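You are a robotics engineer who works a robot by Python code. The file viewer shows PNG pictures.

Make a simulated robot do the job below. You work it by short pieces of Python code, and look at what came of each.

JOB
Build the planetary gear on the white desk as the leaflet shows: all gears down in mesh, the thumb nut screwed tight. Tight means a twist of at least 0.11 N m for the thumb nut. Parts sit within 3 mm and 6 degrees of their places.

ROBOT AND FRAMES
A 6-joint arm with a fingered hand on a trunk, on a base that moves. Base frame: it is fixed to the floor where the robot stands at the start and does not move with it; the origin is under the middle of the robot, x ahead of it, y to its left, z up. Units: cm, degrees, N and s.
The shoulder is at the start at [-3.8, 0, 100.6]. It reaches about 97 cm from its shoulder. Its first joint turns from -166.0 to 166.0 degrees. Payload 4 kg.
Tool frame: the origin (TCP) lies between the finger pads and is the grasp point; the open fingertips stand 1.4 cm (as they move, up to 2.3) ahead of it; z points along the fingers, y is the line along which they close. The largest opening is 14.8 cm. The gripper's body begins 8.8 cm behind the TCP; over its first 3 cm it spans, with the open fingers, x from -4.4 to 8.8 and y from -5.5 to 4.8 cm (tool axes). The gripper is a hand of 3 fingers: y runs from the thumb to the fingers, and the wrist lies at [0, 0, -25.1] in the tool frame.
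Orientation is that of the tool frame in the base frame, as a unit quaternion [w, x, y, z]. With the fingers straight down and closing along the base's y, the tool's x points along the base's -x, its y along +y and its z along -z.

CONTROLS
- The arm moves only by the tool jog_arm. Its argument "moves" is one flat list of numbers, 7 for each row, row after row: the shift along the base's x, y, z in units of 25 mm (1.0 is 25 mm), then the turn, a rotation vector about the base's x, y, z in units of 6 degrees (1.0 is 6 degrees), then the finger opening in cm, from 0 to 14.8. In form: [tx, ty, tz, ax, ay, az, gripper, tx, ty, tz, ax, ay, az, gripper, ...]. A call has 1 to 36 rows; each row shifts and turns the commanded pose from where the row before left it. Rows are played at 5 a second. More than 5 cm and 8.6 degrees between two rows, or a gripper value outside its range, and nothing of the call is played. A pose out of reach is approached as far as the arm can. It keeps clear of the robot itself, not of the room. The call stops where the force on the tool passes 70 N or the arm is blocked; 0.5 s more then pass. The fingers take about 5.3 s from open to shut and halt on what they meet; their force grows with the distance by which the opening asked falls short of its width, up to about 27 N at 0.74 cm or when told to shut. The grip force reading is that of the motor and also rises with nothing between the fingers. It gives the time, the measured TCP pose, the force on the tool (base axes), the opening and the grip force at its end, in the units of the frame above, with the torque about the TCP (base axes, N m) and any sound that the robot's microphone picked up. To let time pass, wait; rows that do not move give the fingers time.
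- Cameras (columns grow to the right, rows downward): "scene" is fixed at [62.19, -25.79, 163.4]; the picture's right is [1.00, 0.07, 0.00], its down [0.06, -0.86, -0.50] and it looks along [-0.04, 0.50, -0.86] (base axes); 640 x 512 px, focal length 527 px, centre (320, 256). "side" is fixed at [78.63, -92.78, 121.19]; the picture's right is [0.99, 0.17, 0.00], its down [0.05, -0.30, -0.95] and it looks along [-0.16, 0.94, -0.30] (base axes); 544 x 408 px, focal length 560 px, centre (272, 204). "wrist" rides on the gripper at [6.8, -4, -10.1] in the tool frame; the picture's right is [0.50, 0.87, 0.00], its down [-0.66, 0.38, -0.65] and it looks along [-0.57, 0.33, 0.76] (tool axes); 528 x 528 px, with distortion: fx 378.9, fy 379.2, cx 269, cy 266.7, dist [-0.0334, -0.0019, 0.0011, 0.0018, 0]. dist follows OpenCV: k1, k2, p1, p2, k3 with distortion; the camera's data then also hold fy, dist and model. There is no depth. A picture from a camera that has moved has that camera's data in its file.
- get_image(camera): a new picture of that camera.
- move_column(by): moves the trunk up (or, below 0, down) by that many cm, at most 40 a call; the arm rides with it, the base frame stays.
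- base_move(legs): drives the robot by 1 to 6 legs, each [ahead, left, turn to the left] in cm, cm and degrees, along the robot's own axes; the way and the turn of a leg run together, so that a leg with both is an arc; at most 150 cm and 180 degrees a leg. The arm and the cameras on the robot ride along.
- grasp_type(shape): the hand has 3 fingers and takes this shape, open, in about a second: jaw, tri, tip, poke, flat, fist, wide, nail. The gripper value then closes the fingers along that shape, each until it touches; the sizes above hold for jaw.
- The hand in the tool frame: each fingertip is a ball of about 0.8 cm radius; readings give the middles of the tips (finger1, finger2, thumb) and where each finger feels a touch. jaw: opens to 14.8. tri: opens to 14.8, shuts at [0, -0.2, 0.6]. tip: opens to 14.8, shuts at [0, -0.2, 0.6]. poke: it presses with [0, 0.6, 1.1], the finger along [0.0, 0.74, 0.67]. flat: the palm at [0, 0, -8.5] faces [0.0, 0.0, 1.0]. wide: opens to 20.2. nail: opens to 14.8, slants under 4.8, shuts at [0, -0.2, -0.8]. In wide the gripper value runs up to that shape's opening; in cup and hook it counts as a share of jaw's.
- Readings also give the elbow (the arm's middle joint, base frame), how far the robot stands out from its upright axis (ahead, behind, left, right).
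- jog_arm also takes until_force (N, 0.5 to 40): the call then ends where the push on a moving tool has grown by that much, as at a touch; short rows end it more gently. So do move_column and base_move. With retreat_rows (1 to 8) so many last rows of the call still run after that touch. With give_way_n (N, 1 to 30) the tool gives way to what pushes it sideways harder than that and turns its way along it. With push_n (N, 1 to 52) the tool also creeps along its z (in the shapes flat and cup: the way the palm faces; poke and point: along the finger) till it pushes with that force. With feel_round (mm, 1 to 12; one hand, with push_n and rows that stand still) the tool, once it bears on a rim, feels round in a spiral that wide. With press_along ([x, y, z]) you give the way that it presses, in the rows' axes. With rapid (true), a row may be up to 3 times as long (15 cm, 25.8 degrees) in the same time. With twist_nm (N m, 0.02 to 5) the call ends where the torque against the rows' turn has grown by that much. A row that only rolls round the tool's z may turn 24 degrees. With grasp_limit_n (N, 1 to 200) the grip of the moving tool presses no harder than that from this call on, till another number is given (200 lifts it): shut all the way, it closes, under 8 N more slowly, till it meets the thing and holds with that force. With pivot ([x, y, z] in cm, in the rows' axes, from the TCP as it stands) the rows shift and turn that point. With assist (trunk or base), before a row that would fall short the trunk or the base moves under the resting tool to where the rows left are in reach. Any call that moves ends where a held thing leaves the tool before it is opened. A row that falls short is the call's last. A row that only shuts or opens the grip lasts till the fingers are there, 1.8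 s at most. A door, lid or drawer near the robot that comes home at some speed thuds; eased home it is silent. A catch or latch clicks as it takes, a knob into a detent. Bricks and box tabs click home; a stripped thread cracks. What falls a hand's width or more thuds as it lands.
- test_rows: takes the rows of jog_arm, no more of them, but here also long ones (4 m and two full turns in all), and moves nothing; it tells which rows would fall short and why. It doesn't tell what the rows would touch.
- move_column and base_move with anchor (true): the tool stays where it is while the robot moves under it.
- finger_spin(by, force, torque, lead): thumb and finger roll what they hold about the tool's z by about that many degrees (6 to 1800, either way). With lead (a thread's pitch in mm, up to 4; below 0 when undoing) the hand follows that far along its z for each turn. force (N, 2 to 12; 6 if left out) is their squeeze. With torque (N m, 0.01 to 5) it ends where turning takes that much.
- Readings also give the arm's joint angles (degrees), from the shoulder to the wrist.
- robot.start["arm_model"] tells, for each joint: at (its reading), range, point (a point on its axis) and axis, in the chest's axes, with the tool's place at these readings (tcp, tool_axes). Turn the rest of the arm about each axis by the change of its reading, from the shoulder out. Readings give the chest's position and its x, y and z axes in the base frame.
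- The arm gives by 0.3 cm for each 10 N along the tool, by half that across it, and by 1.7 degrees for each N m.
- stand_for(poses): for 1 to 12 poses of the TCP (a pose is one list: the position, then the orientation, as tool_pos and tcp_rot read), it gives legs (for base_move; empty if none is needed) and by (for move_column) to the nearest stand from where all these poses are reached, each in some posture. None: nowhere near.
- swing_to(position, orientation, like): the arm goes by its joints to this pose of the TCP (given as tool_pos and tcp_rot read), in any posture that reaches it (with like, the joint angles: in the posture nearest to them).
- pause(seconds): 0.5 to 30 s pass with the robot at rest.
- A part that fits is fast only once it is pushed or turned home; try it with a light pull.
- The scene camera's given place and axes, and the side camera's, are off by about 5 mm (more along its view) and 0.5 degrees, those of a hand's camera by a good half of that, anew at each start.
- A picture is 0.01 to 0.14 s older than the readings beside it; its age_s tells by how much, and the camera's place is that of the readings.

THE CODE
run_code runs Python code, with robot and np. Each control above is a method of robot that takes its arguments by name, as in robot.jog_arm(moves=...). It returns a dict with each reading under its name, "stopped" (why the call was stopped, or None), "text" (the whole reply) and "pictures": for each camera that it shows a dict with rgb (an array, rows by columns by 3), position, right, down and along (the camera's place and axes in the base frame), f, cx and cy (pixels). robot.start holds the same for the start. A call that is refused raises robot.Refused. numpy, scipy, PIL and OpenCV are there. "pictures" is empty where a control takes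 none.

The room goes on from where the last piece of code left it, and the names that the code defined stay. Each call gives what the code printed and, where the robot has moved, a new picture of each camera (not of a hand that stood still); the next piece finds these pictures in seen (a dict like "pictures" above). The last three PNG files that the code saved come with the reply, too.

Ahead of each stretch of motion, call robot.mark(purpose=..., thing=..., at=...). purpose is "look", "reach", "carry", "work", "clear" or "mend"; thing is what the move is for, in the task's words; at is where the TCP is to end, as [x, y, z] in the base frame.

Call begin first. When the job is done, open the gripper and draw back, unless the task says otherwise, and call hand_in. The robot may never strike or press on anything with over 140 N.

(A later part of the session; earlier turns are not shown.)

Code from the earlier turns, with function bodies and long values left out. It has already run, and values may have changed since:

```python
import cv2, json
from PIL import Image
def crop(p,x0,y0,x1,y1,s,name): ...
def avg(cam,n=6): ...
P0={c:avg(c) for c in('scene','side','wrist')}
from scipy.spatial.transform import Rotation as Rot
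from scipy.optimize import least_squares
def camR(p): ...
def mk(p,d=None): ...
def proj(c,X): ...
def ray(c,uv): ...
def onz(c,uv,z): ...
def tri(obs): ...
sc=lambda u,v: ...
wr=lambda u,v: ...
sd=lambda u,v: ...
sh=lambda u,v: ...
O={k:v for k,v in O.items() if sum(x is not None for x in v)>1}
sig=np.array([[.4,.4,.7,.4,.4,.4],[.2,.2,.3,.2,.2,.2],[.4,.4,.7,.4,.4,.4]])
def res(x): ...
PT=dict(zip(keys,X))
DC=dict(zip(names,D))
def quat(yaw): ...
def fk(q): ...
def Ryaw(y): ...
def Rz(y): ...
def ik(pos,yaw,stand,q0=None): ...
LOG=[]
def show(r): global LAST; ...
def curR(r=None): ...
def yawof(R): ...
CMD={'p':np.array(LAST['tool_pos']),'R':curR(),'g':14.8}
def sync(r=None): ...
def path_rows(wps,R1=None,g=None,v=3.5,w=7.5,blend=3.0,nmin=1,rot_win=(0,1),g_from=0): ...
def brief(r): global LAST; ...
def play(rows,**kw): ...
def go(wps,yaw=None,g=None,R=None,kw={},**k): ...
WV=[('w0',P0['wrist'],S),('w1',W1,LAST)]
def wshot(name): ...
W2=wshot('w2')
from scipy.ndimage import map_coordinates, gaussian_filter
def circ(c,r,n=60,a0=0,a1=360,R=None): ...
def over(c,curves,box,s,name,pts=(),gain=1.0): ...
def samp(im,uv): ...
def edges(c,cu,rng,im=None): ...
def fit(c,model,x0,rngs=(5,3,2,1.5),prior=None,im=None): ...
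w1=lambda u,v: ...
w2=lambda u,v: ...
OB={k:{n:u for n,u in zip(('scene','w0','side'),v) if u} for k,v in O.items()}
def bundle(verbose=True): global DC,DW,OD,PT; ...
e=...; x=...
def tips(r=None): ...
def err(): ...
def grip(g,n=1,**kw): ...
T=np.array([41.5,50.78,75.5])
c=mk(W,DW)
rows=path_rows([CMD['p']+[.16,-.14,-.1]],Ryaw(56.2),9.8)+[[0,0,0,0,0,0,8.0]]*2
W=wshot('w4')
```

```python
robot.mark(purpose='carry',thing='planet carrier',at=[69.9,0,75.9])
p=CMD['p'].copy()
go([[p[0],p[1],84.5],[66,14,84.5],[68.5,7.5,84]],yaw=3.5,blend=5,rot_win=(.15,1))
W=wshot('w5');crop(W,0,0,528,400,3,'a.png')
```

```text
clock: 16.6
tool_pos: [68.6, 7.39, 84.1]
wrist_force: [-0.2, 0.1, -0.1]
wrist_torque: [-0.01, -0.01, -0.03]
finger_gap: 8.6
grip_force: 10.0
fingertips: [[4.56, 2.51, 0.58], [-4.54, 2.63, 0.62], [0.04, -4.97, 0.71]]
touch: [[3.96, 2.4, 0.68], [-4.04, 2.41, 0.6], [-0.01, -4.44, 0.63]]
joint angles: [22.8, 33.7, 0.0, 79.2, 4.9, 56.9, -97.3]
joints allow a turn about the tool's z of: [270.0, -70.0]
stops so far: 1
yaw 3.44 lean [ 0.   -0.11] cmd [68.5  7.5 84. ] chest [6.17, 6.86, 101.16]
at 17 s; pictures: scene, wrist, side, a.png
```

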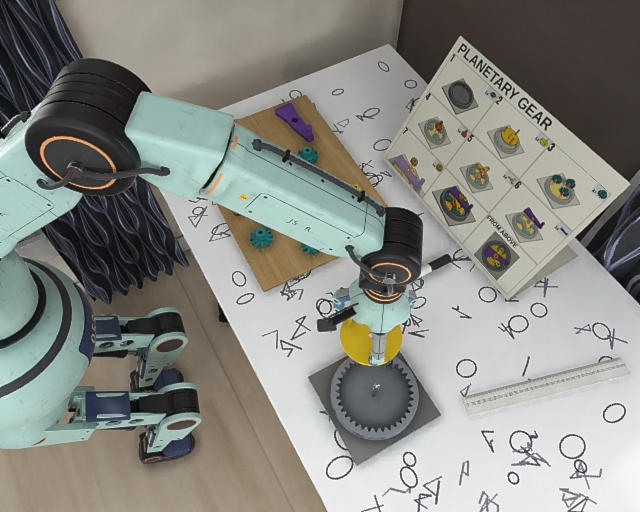

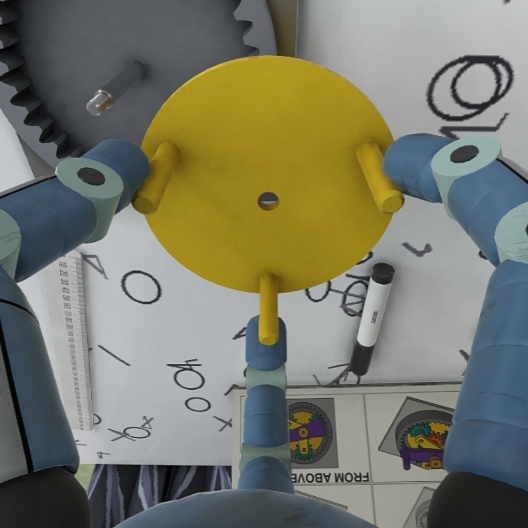

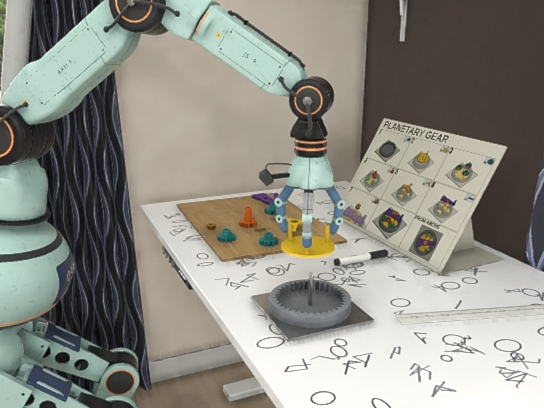

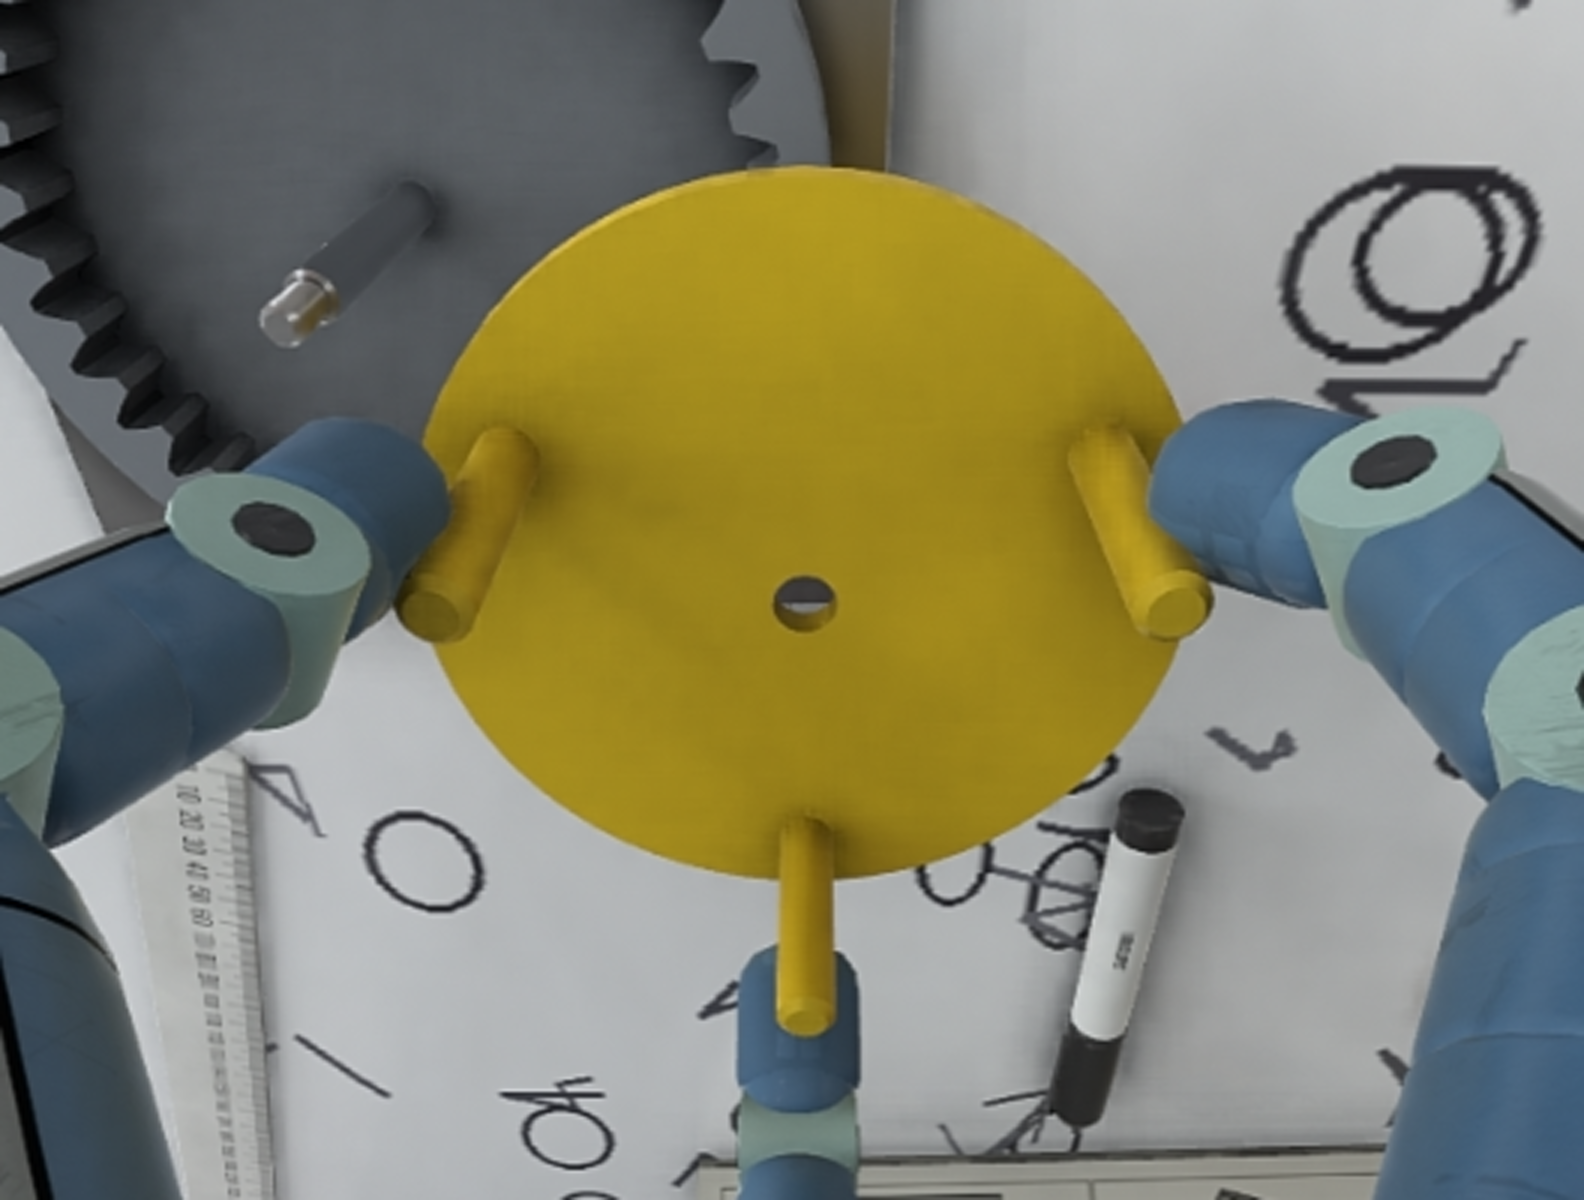

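```python
W5=W;SD5=avg('side');SC5=avg('scene')
OB['shT']['w5']=(287/3,322/3);OB['shB']['w5']=(410/3,207/3)
w3=lambda u,v:(20+u/3,30+v/3)
for k,u in dict(carH=w3(724.5,492.5),pinA=w3(1090,496),pinB=w3(723,912),pinC=w3(344,495),crH=w3(347,1056)).items():OB[k]['w3']=u
bundle(False)
for k in('shT','shB','carH','b1','h1'):print(k,PT[k])
CS=mk(SC5,DC['scene']);CD=mk(SD5,DC['side']);c=mk(W5,DW)
CS0=mk(P0['scene'],DC['scene'])
for z in(74.2,74.5):
    x,e=fit(CS0,lambda x:[circ([x[0],x[1],z],x[2],80,-40,190)],[69.9,0,7.8]);print(z,x,e)
    x,e=fit(CD,lambda x:[circ([x[0],x[1],z],x[2],80,10,180)],[69.9,0,7.8]);print(z,x,e)
H0=np.array([*PT['shT'][:2]])
cu=[circ([*H0,74.4],7.8,90),circ([*H0,74.4],5.95,90),circ(PT['shT'],.3,16),circ([*H0,PT['shB'][2]],.4,16),circ([*H0,77.6],.4,16)]
over(c,cu,(0,0,300,180),5,'a.png',gain=1.4)
over(CD,cu,(255,215,365,340),9,'b.png')
crop(W5,235,385,460,500,6,'c.png')
```

```text
[[ 0.33 -0.25  0.27 -0.06 -0.04 -0.04]
 [ 0.28  0.05 -0.    0.09  0.01 -0.04]
 [ 0.17  0.09  0.23  0.15  0.1   0.03]] [-0.09  0.26 -0.07] 123.19741676884253 125
shT [69.9   0.25 78.49]
shB [69.97  0.2  72.1 ]
carH [41.42 50.92 72.23]
b1 [48.24 19.26 71.35]
h1 [58.29  2.81 71.42]
74.2 [69.91  0.18  7.47] 0.07845193716738696
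74.2 [70.03 -0.96  7.42] 0.06731762143837866
74.5 [69.88  0.1   7.45] 0.08585254277080115
74.5 [70.08 -1.55  7.37] 0.06288456368737004
at 17 s; pictures: a.png, b.png, c.png
```

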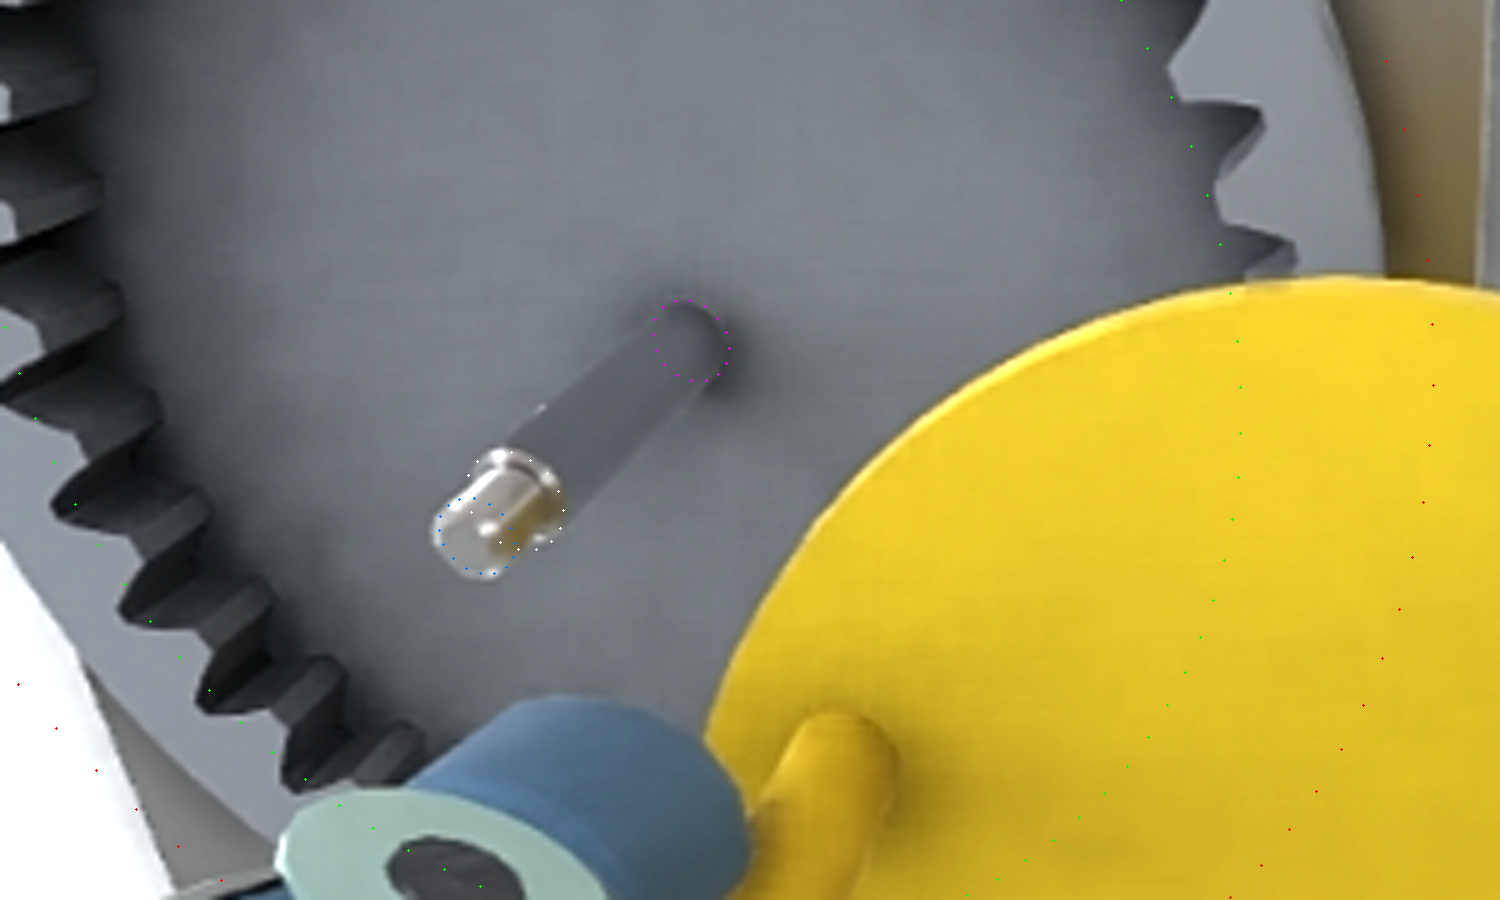

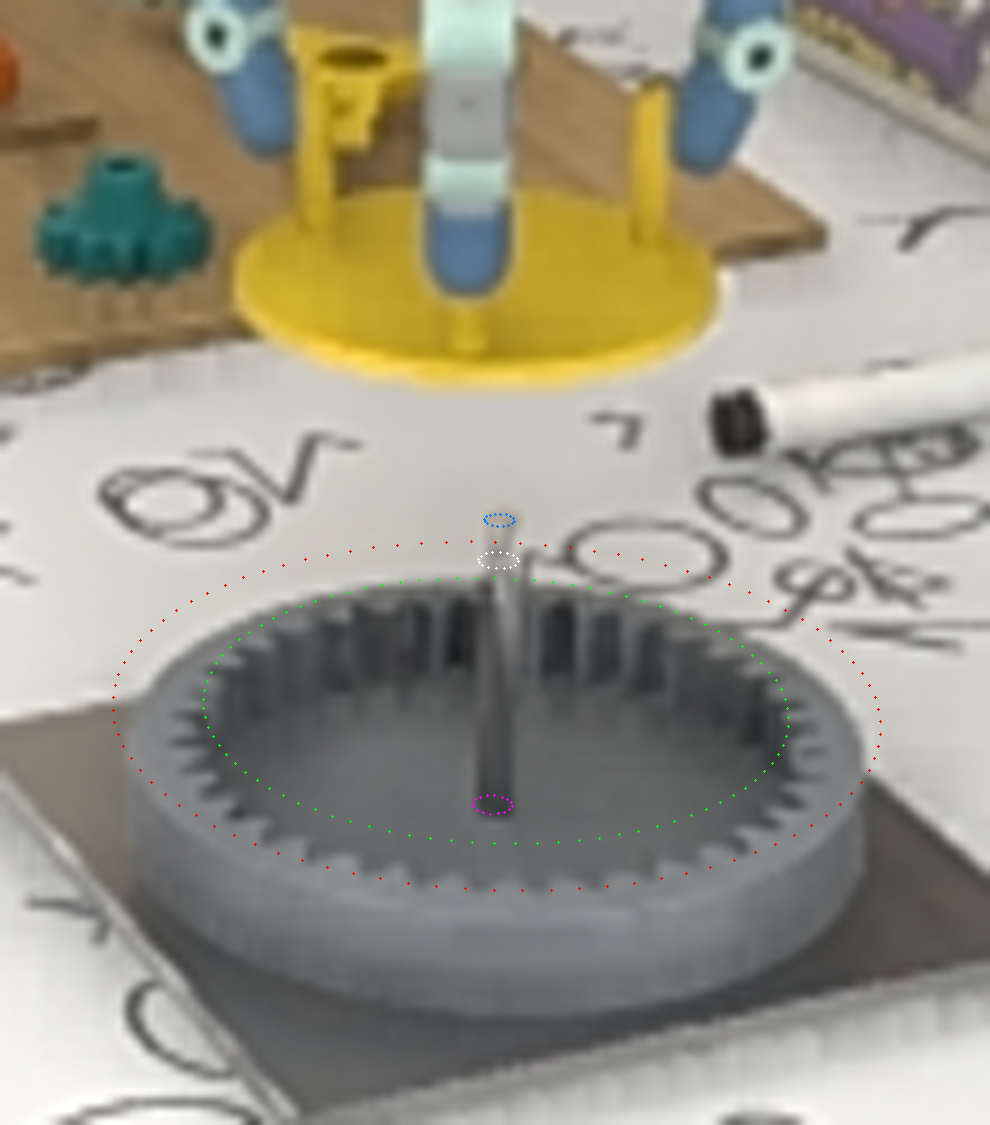

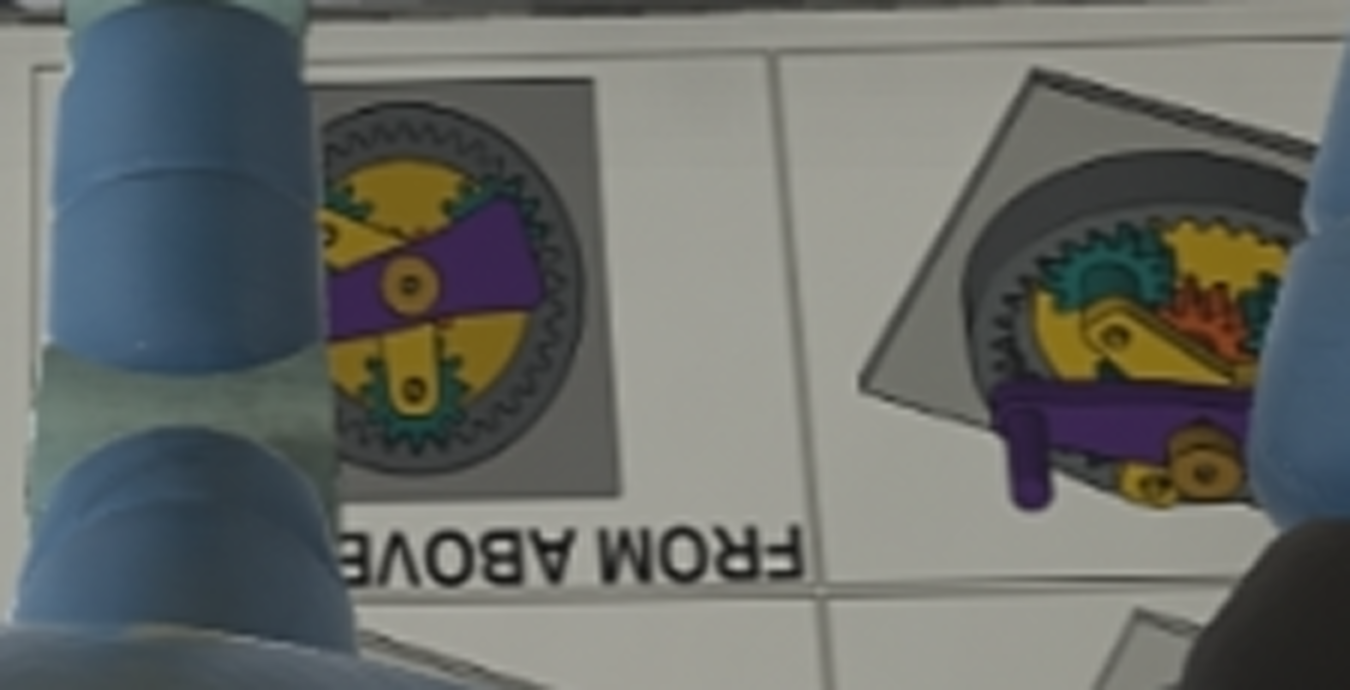

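```python
def totool(X,r=None):
    r=r or LAST;return (np.asarray(X)-r['tool_pos'])@curR(r)
def carmodel(x):
    R=Rot.from_rotvec(np.radians([x[3],x[4],0])).as_matrix()@Rz(x[5]);o=x[:3]
    L=[circ(o,5.19,30,10,95,R),circ(o,5.19,30,-95,-10,R),circ(o,.43,30,R=R)]
    for a in(0,120,240): L.append(circ(o+R@Rz(a)@[4.2,0,3.5],.29,14,R=R))
    return L
c=mk(W5,DW)
def pnp_car(c,px,x0):
    def f(x):
        R=Rot.from_rotvec(np.radians([x[3],x[4],0])).as_matrix()@Rz(x[5])
        Q=np.array([x[:3]]+[x[:3]+R@Rz(a)@[4.2,0,3.5] for a in(0,120,240)]);return (proj(c,Q)-px).ravel()
    s=least_squares(f,x0);return s.x,s.fun
x,f=pnp_car(c,np.array([[805,603],[805,1019],[1177,608],[430,611]])/3,[68.6,7.4,81,0,0,33.5]);print(x,f)
x,e=fit(c,carmodel,x,(2,1.5));print(x,e,totool(x[:3]))
x4,f=pnp_car(mk(WV[4][1],DW),np.array([w3(743,513),w3(744,930),w3(1114,517),w3(368,520)]),[41.5,50.8,72.2,0,0,86.5]);print(x4,f)
x4,e=fit(mk(WV[4][1],DW),carmodel,x4,(2,1.5));print(x4,e,totool(x4[:3],WV[4][2]))
over(CD,carmodel(x),(265,215,345,265),14,'b.png');over(CS,[circ(x[:3],5.19)],(330,300,410,380),12,'c.png')
off=x[:3]-LAST['tool_pos'];print(off)
```

```text
[68.52  7.65 80.91 -0.3   0.54 33.76] [-0.12  0.73  0.17 -0.61  0.22  0.04 -0.27 -0.14]
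[68.53  7.67 80.9  -0.67  1.21 33.9 ] 0.2506548129726832 [0.05 0.29 3.2 ]
[41.56 50.87 72.3  -0.21  0.44 86.83] [-0.    0.91  0.02 -0.75  0.29 -0.05 -0.31 -0.07]
[41.56 50.87 72.27 -1.17  0.42 86.76] 0.32202178160324857 [-0.14  0.04  2.96]
[-0.07  0.28 -3.2 ]
at 17 s; pictures: b.png, c.png
```

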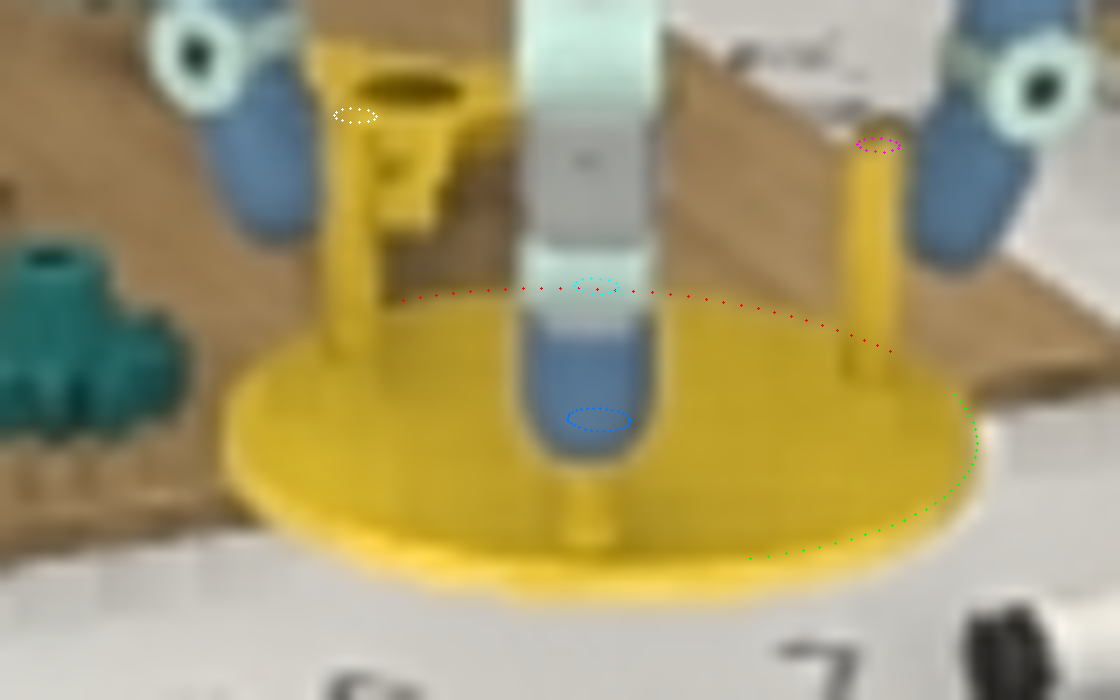

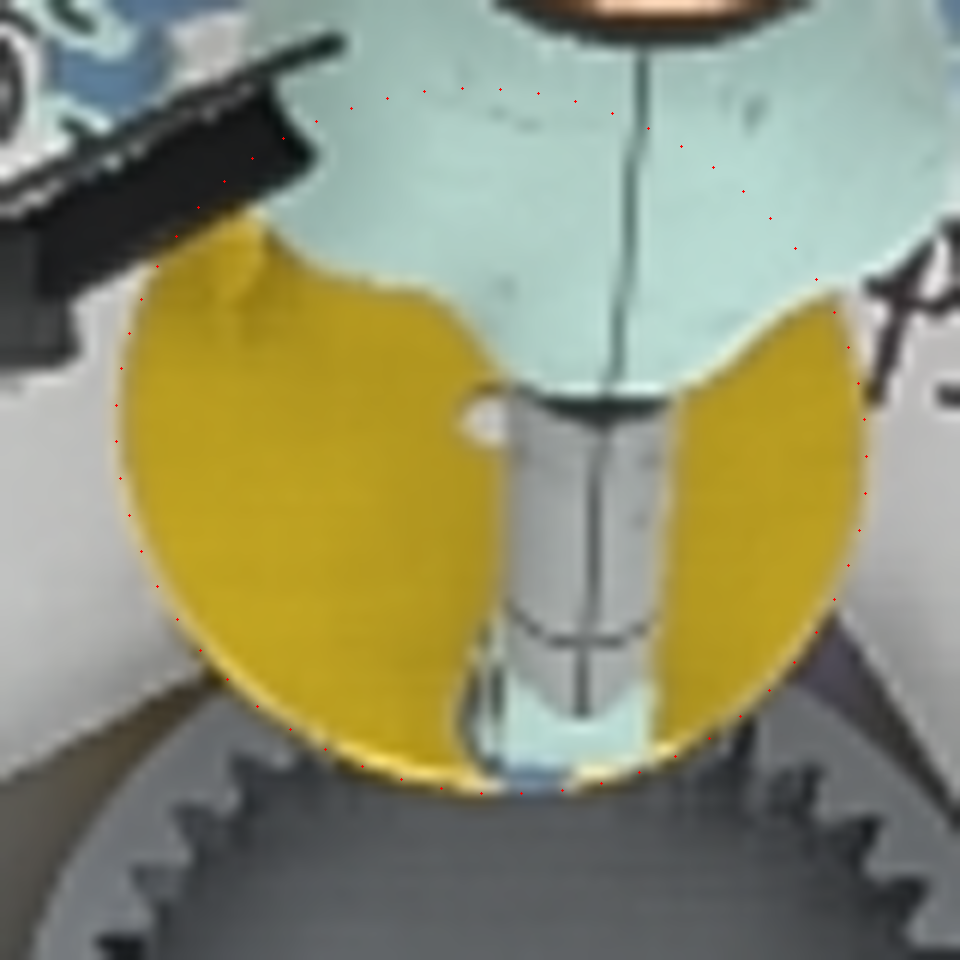

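```python
for n,p,r in WV:
    print(n,totool(p['position'],r),np.degrees(Rot.from_matrix(curR(r).T@camR(p)).as_rotvec()),p['position'],r['tool_pos'])
for i in range(3):
    r=robot.get_image(camera='wrist');print(r['pictures']['wrist']['position'],r.keys())
print(seen['wrist']['position'], LAST['pictures'].keys())
for r in LOG:
    if 'wrist' in r['pictures']: print(r['pictures']['wrist']['position'],totool(r['pictures']['wrist']['position'],r))
```

```text
w0 [  6.85  -4.   -10.11] [-36.92 -21.35  57.35] [ 21.01  16.46 109.16] [27.86, 20.46, 99.05]
w1 [  6.85  -3.88 -10.12] [-37.   -21.29  57.26] [ 25.92  32.48 109.1 ] [30.89, 38.58, 98.98]
w2 [  6.78  -3.78 -10.2 ] [-36.87 -21.18  57.29] [40.88 42.39 89.11] [41.37, 50.16, 78.93]
w3 [  6.9   -3.88 -10.08] [-37.01 -21.39  57.29] [40.93 43.04 85.7 ] [41.41, 50.94, 75.62]
w4 [  6.75  -4.12 -10.26] [-36.95 -21.27  57.33] [41.26 42.82 85.48] [41.53, 50.73, 75.23]
w5 [  6.93  -3.88 -10.  ] [-36.87 -21.32  57.29] [61.91  3.12 94.11] [68.6, 7.39, 84.1]
[61.91  3.12 94.11] dict_keys(['stopped', 'text', 'taken', 'pictures'])
[61.91  3.12 94.11] dict_keys(['stopped', 'text', 'taken', 'pictures'])
[61.91  3.12 94.11] dict_keys(['stopped', 'text', 'taken', 'pictures'])
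[61.91  3.12 94.11] dict_keys([])
at 17 s; pictures: none, as the robot has not moved
```

```python
for i,u in((2,OB['crH']['w2']),(3,OB['crH']['w3']),(4,w3(361,1068))):
    print(i,onz(mk(WV[i][1],DW),u,72.6))
for i,u in((2,(164,403.5)),(3,(155,437.5)),(4,(159,441.5))):
    print(i,onz(mk(WV[i][1],DW),u,71.35))
RC=np.diag([-1.,1,-1]).T@camR(P0['wrist']);TC=np.array([6.85,-3.98,-10.11])
def tcp_of(p):
    R=camR(p)@RC.T;return np.array(p['position'])-R@TC,R
for n,p,r in WV:
    t,R=tcp_of(p);print(n,t,yawof(R),np.degrees(R[:2,2]),r['tool_pos'])
def ortho(c,ctr,z,half,res=.04):
    g=np.arange(-half,half,res);X,Y=np.meshgrid(ctr[0]+g,ctr[1]-g)
    return samp(c['rgb'].astype(float),proj(c,np.stack([X,Y,0*X+z],-1)))
A=[ortho(mk(WV[i][1],DW),(50,63.3),72.6,2,.02) for i in(2,3,4)]
for a in A:
    m=(a[...,2]<55)&(np.hypot(*np.meshgrid(np.arange(200)-100,np.arange(200)-100))<60);print(np.argwhere(m).mean(0)*.02)
Image.fromarray(np.hstack(A).astype(np.uint8)).save('a.png')
```

```text
2 [50.01 63.33 72.6 ]
3 [50.01 63.31 72.6 ]
4 [50.16 63.1  72.6 ]
2 [51.59 73.35 71.35]
3 [51.67 73.38 71.35]
4 [51.89 73.29 71.35]
w0 [27.86 20.44 99.05] -1.2507296940490518e-14 [-0. -0.] [27.86, 20.46, 99.05]
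w1 [30.84 38.7  99.  ] 21.42273439671567 [-0.02  0.07] [30.89, 38.58, 98.98]
w2 [41.21 50.31 79.  ] 57.07857117767373 [-0.3   0.04] [41.37, 50.16, 78.93]
w3 [41.29 50.97 75.6 ] 56.92196644622743 [-0.25  0.09] [41.41, 50.94, 75.62]
w4 [41.68 50.74 75.37] 56.505743058812214 [-0.23  0.04] [41.53, 50.73, 75.23]
w5 [68.5   7.48 83.98] 3.494308385274477 [-0.03 -0.16] [68.6, 7.39, 84.1]
[2.01 2.03]
[2.01 2.04]
[2.26 2.2 ]
at 17 s; pictures: a.png
```

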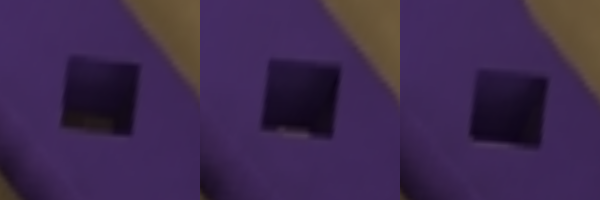

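```python
WC={'w2':([41.26,50.3,79],Ryaw(57)),'w3':([41.39,50.92,75.57],Ryaw(56.6)),'w4':([41.55,50.78,75.47],Ryaw(56.2)),'w5':([68.5,7.5,84],Ryaw(3.5))}
def wshot(name):
    p=avg('wrist');WV.append((name,p,LAST));WC[name]=(CMD['p'].copy(),CMD['R'].copy())
    t,R=tcp_of(p);print('cam tcp',t,'yaw %.2f'%yawof(R),np.degrees(R[:2,2]));return p
go([[69.7,1,83.7],[69.88,.08,83.0]],v=2.5,blend=1)
go([69.88,.08,80.6],v=.4,kw=dict(until_force=4))
W=wshot('w6');crop(W,120,40,420,360,4,'a.png')
```

```text
clock: 17.8
tool_pos: [69.79, 0.0, 82.94]
wrist_force: [-0.2, -0.2, -0.3]
wrist_torque: [-0.01, 0.02, 0.01]
finger_gap: 8.6
grip_force: 10.5
fingertips: [[4.56, 2.51, 0.58], [-4.54, 2.63, 0.62], [0.04, -4.97, 0.71]]
touch: [[4.04, 2.44, 0.62], [-3.99, 2.42, 0.51], [-0.04, -4.47, 0.69]]
joint angles: [29.8, 37.9, 0.0, 74.2, 6.3, 58.3, -104.9]
joints allow a turn about the tool's z of: [270.0, -60.0]
stops so far: 1
yaw 3.67 lean [-0.11 -0.12] cmd [69.88  0.08 83.  ] chest [6.16, 6.86, 101.16]
clock: 19.6
tool_pos: [69.96, -0.04, 80.66]
wrist_force: [0.2, -1.9, 0.9]
wrist_torque: [-0.08, -0.04, -0.03]
finger_gap: 8.59
grip_force: 10.0
fingertips: [[4.45, 2.61, 0.6], [-4.52, 2.44, 0.55], [0.04, -4.97, 0.71]]
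touch: [[4.0, 2.36, 0.56], [-3.99, 2.42, 0.63], [0.03, -4.5, 0.68]]
joint angles: [29.6, 39.6, 0.0, 75.0, 6.3, 55.7, -104.8]
joints allow a turn about the tool's z of: [270.0, -60.0]
stops so far: 1
yaw 3.55 lean [ 0.01 -0.34] cmd [69.88  0.08 80.6 ] chest [6.18, 6.84, 101.16]
cam tcp [69.94  0.02 80.7 ] yaw 3.59 [ 0.01 -0.25]
at 20 s; pictures: scene, wrist, side, a.png
```

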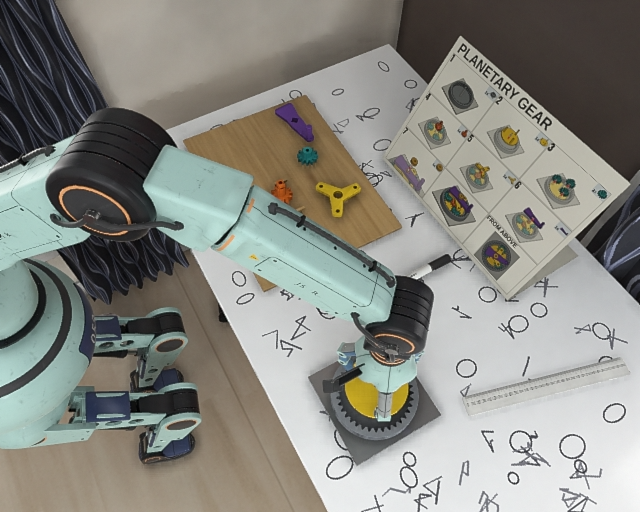

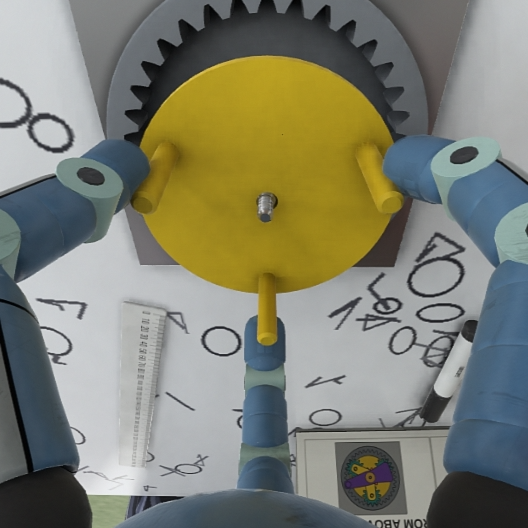

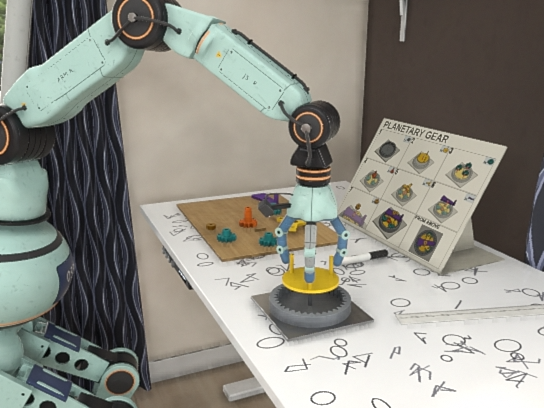

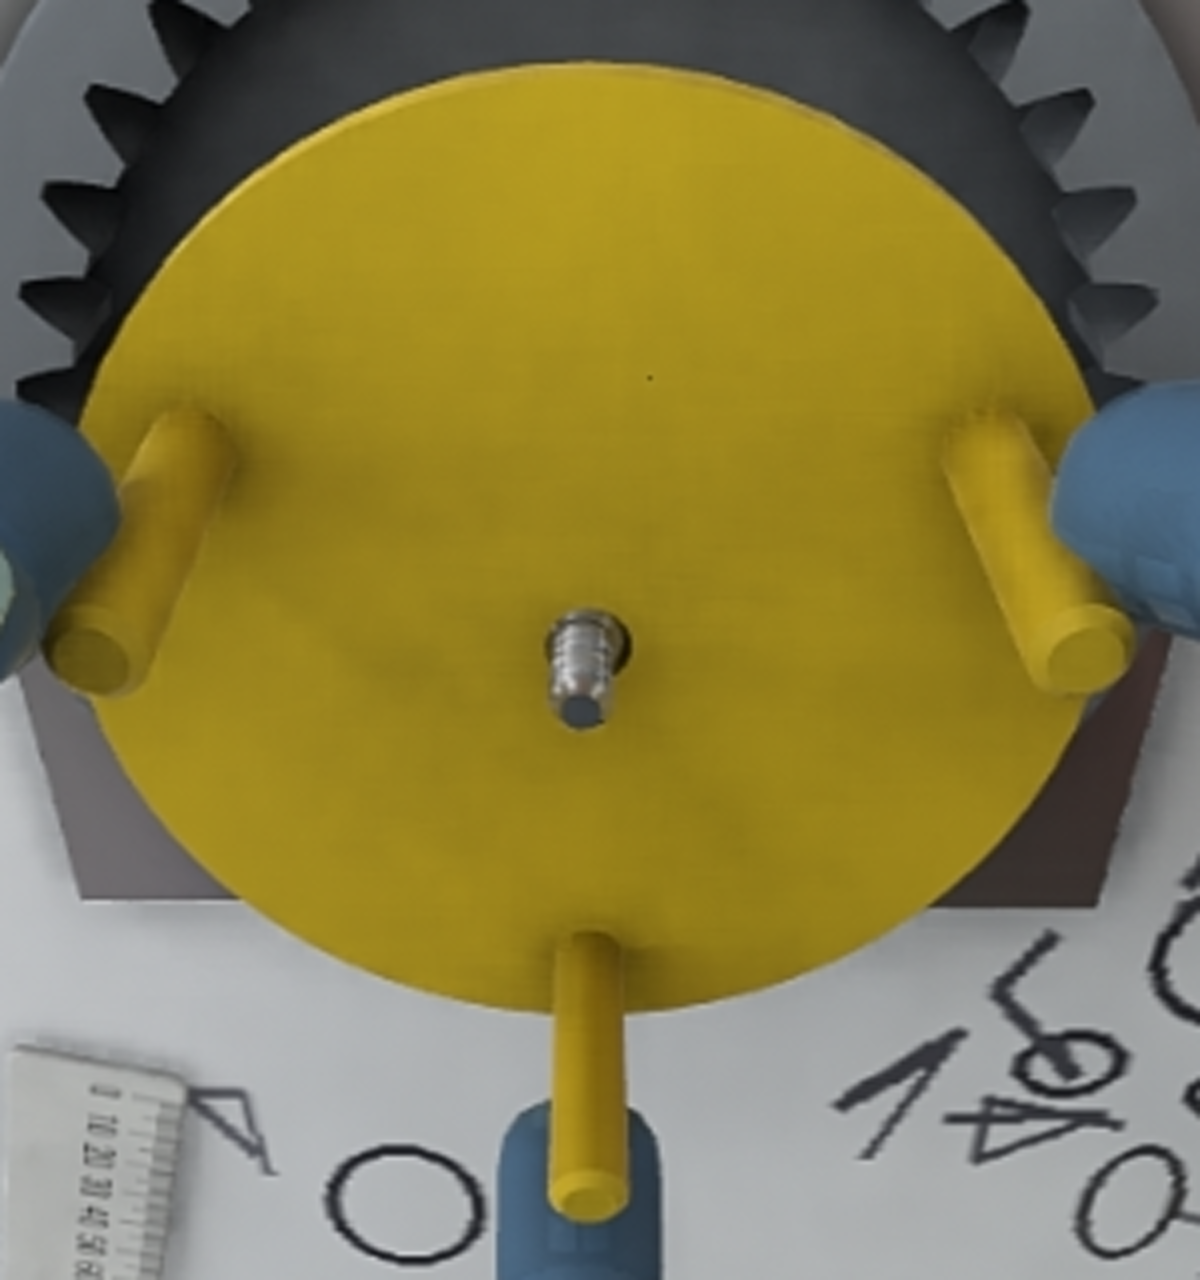

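```python
rows=path_rows([[69.89,0,80],[69.89,0,76.4]],v=.5,blend=.3)+[[0,0,-.2/2.5,0,0,0,CMD['g']]]*7
play(rows,until_force=4)
W=wshot('w7');crop(W,0,0,528,400,3,'a.png');crop(avg('side'),255,235,365,340,9,'b.png')
```

```text
clock: 23.9
tool_pos: [69.92, -0.07, 75.63]
wrist_force: [-0.2, -0.3, 2.7]
wrist_torque: [0.01, -0.01, -0.01]
finger_gap: 8.54
grip_force: 10.1
fingertips: [[4.45, 2.61, 0.6], [-4.55, 2.6, 0.64], [0.04, -4.97, 0.71]]
touch: [[3.95, 2.4, 0.49], [-4.01, 2.36, 0.62], [0.0, -4.45, 0.62]]
joint angles: [29.3, 44.0, 0.0, 75.4, 6.7, 51.0, -105.3]
joints allow a turn about the tool's z of: [270.0, -60.0]
stops so far: 1
stopped in row 19: the force on the tool changed by as much as was asked; the commanded pose now lies on the row's line, as far along as the tool got
yaw 3.67 lean [-0.11 -0.23] cmd [69.92 -0.07 75.63] chest [6.16, 6.86, 101.15]
cam tcp [69.88  0.   75.78] yaw 3.58 [-0.06 -0.21]
at 24 s; pictures: scene, wrist, side, a.png, b.png
```

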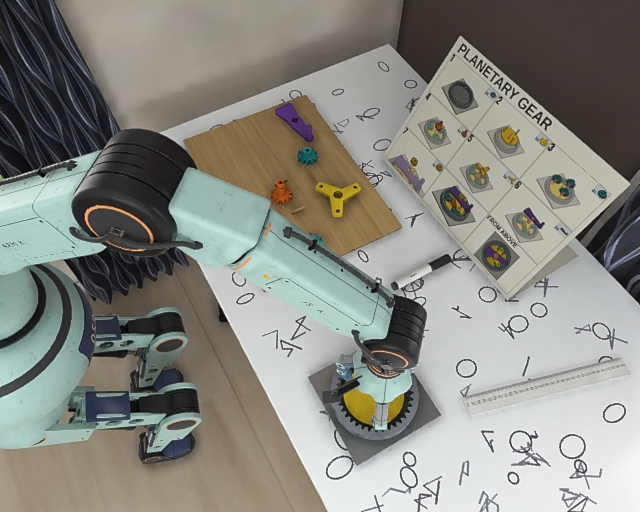

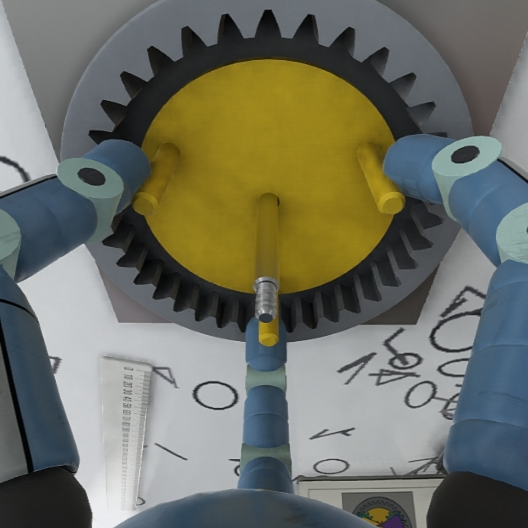

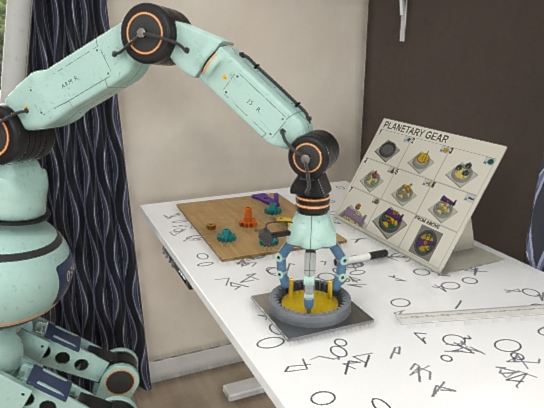

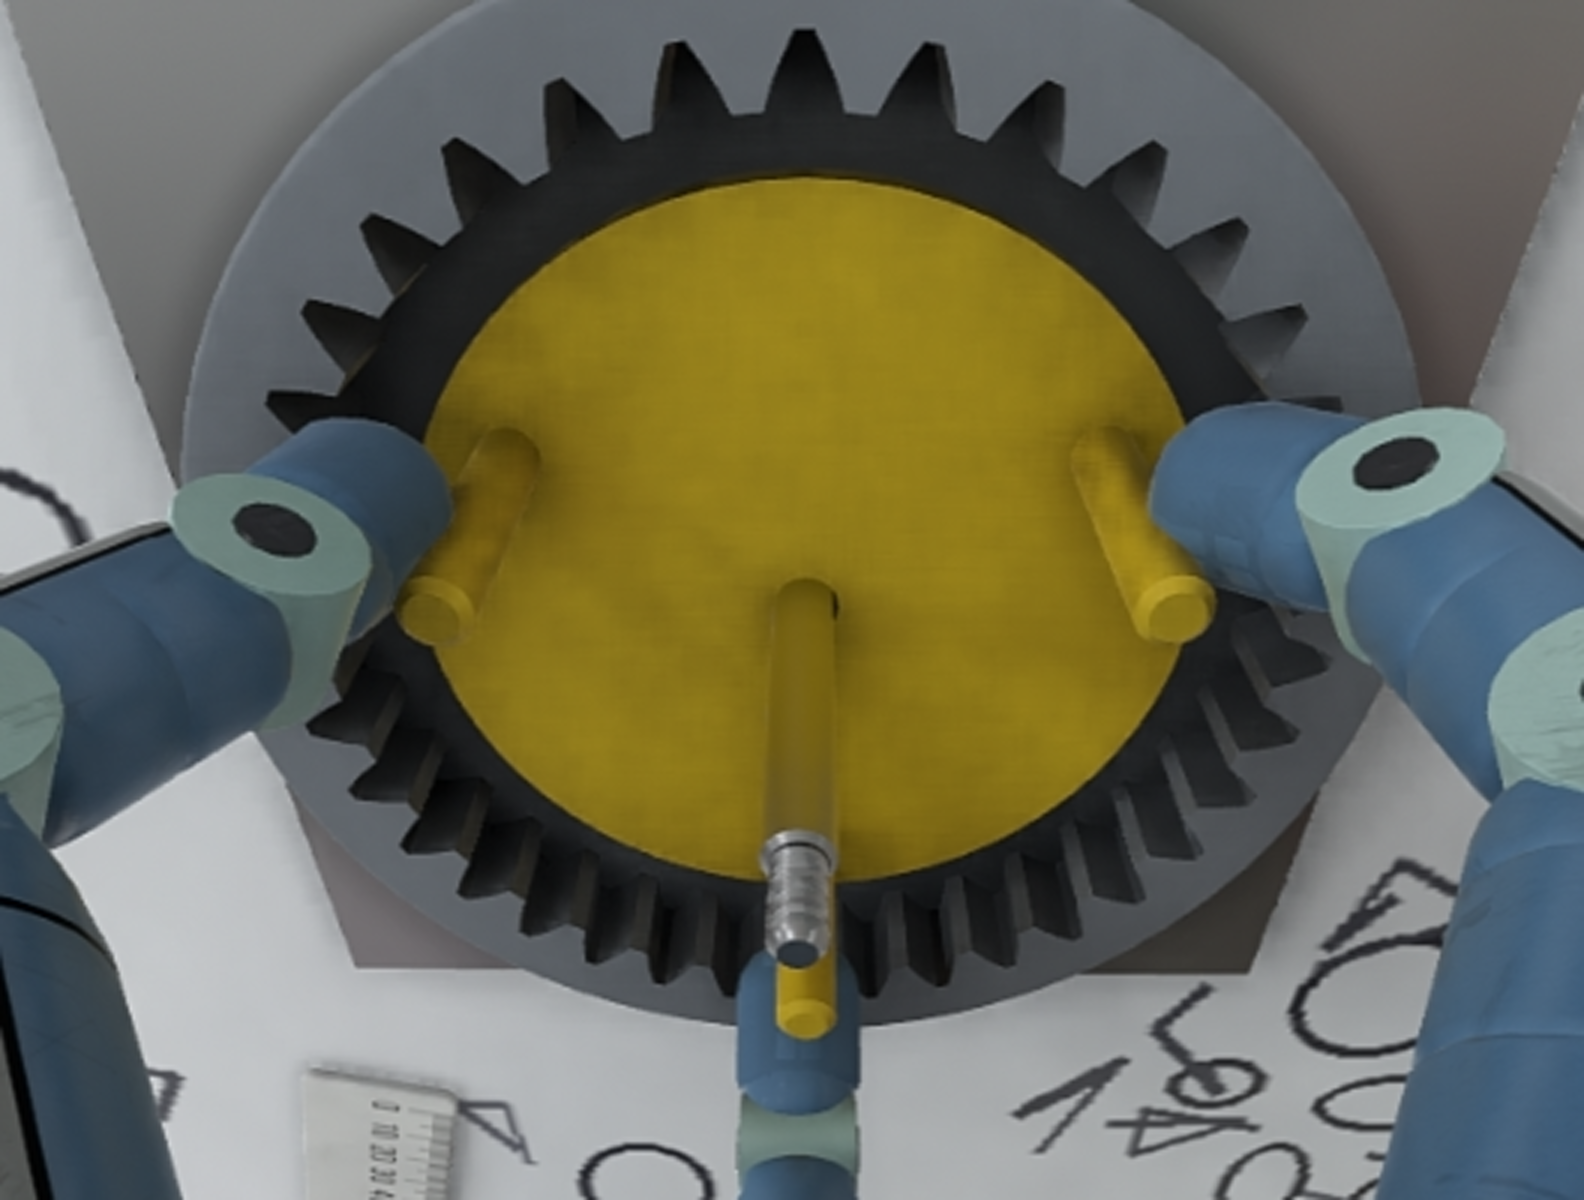

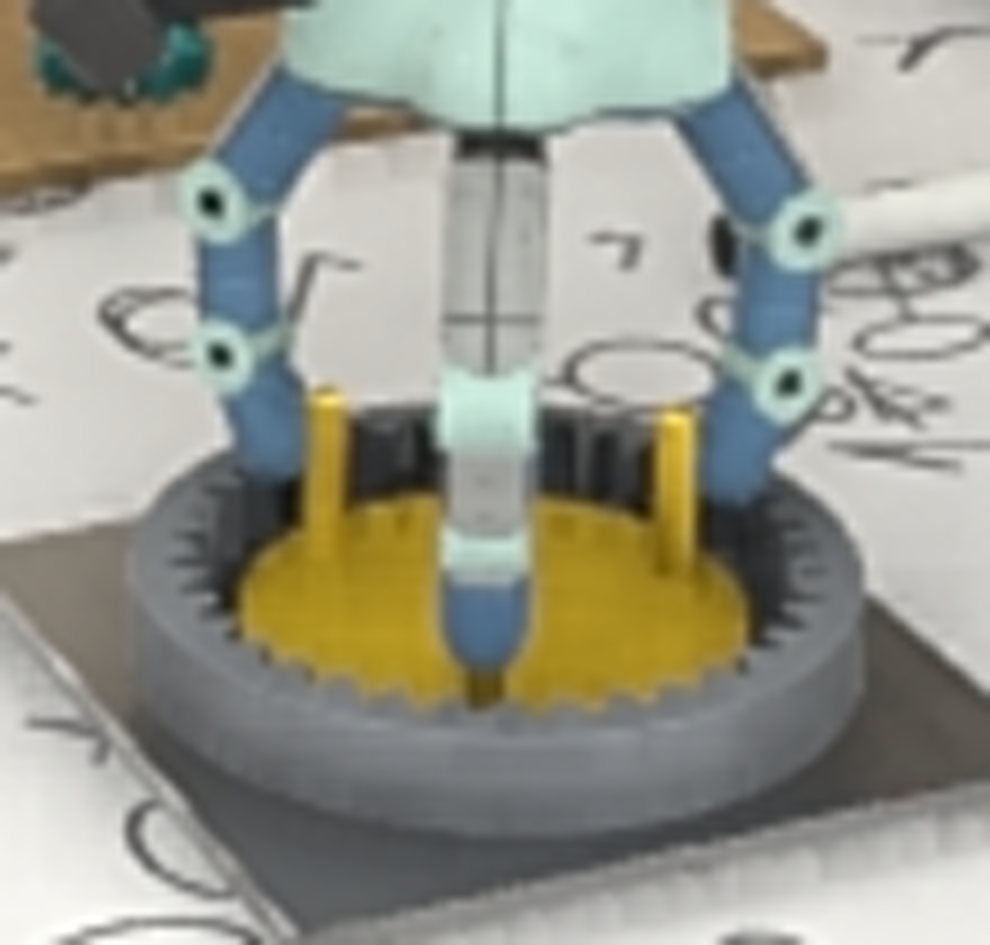

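```python
CMD['p']=np.array([69.89,0,75.72]);CMD['R']=Ryaw(3.5);WC['w7']=(CMD['p'].copy(),CMD['R'].copy())
def lean_at(p):
    t=np.clip((p[1]-0)/50.,0,1.2);return (1-t)*np.array([-.04,-.16])+t*np.array([-.24,.06])
def wpic(name):
    p=dict([w for w in WV if w[0]==name][-1][1])
    if name in WC:
        t,R=WC[name];l=lean_at(t);R=Rot.from_rotvec(np.radians([l[1],-l[0],.1])).as_matrix()@R
        M=R@RC;p.update(position=np.array(t)+R@TC,right=M[:,0],down=M[:,1],along=M[:,2])
    return p
def wc(name): return mk(wpic(name),DW)
def ringmodel(x,ks,outer=()):
    L=[];o=np.array(x[:3])
    for k in ks:
        R=Rz(x[3]+10*k)
        for sgn in(1,-1):
            r=np.linspace(6.1,6.6,5);w=x[4]+x[5]*(r-6.3)
            L.append(o+np.stack([r,sgn*w,0*r],1)@R.T)
    for a,b in outer:L.append(circ(o,x[6],20,a,b))
    return L
c=wc('w7');ks=list(range(13,24))+[2,3,4,5,6,7,8,28,29,30,31,32,33,34];ou=[(45,105),(-40,20),(170,190),(238,262)]
x,e=fit(c,lambda x:ringmodel(x,ks,ou),[69.9,.2,73.65,33.5,.3,-.4,7.48],(6,4,2,1.5),prior=lambda y:(y[6]-7.48)*300);print(x,e)
over(c,ringmodel(x,ks,ou),(40,0,500,350),3,'a.png')
c=wc('w6');ks=list(range(10,27));ou=[(125,180),(245,300)]
x,e=fit(c,lambda x:ringmodel(x,ks,ou),x,(4,2,1.5),prior=lambda y:(y[6]-7.48)*300);print(x,e)
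def gearpoly(ph,n=12):
    r=np.array([1.66,1.8,1.97,2.1,2.22,2.34,2.45]);w=np.array([.24,.255,.27,.25,.21,.15,.085]);P=[]
    for k in range(n):
        q=np.r_[np.stack([r,-w],1),[[2.45,0]],np.stack([r,w],1)[::-1]];q=np.c_[q,np.zeros(len(q))];P.append(q@Rz(ph+30*k).T)
    return np.concatenate(P)
ims=[]
for n,k in(('w1','p1'),('w0','p1'),('w0','p2'),('w1','p3'),('w1','sun')):
    c=wc(n)
    if n=='w0': c['t']=c['t']+[OD[0],OD[1],0]
    ims.append(ortho(c,PT[k],72.6,3,.02));print(k,PT[k])
Image.fromarray(np.clip(np.hstack(ims)*1.5,0,255).astype(np.uint8)).save('b.png')
```

```text
[70.04  0.22 73.72 33.27  0.28 -0.44  7.48] 0.22054153894606154
[70.02  0.23 73.63 33.3   0.28 -0.43  7.48] 0.18154644636991496
p1 [46.39 30.81 74.27]
p1 [46.39 30.81 74.27]
p2 [56.86 30.05 74.26]
p3 [53.92 52.98 74.27]
sun [49.31 41.83 76.53]
at 24 s; pictures: a.png, b.png
```

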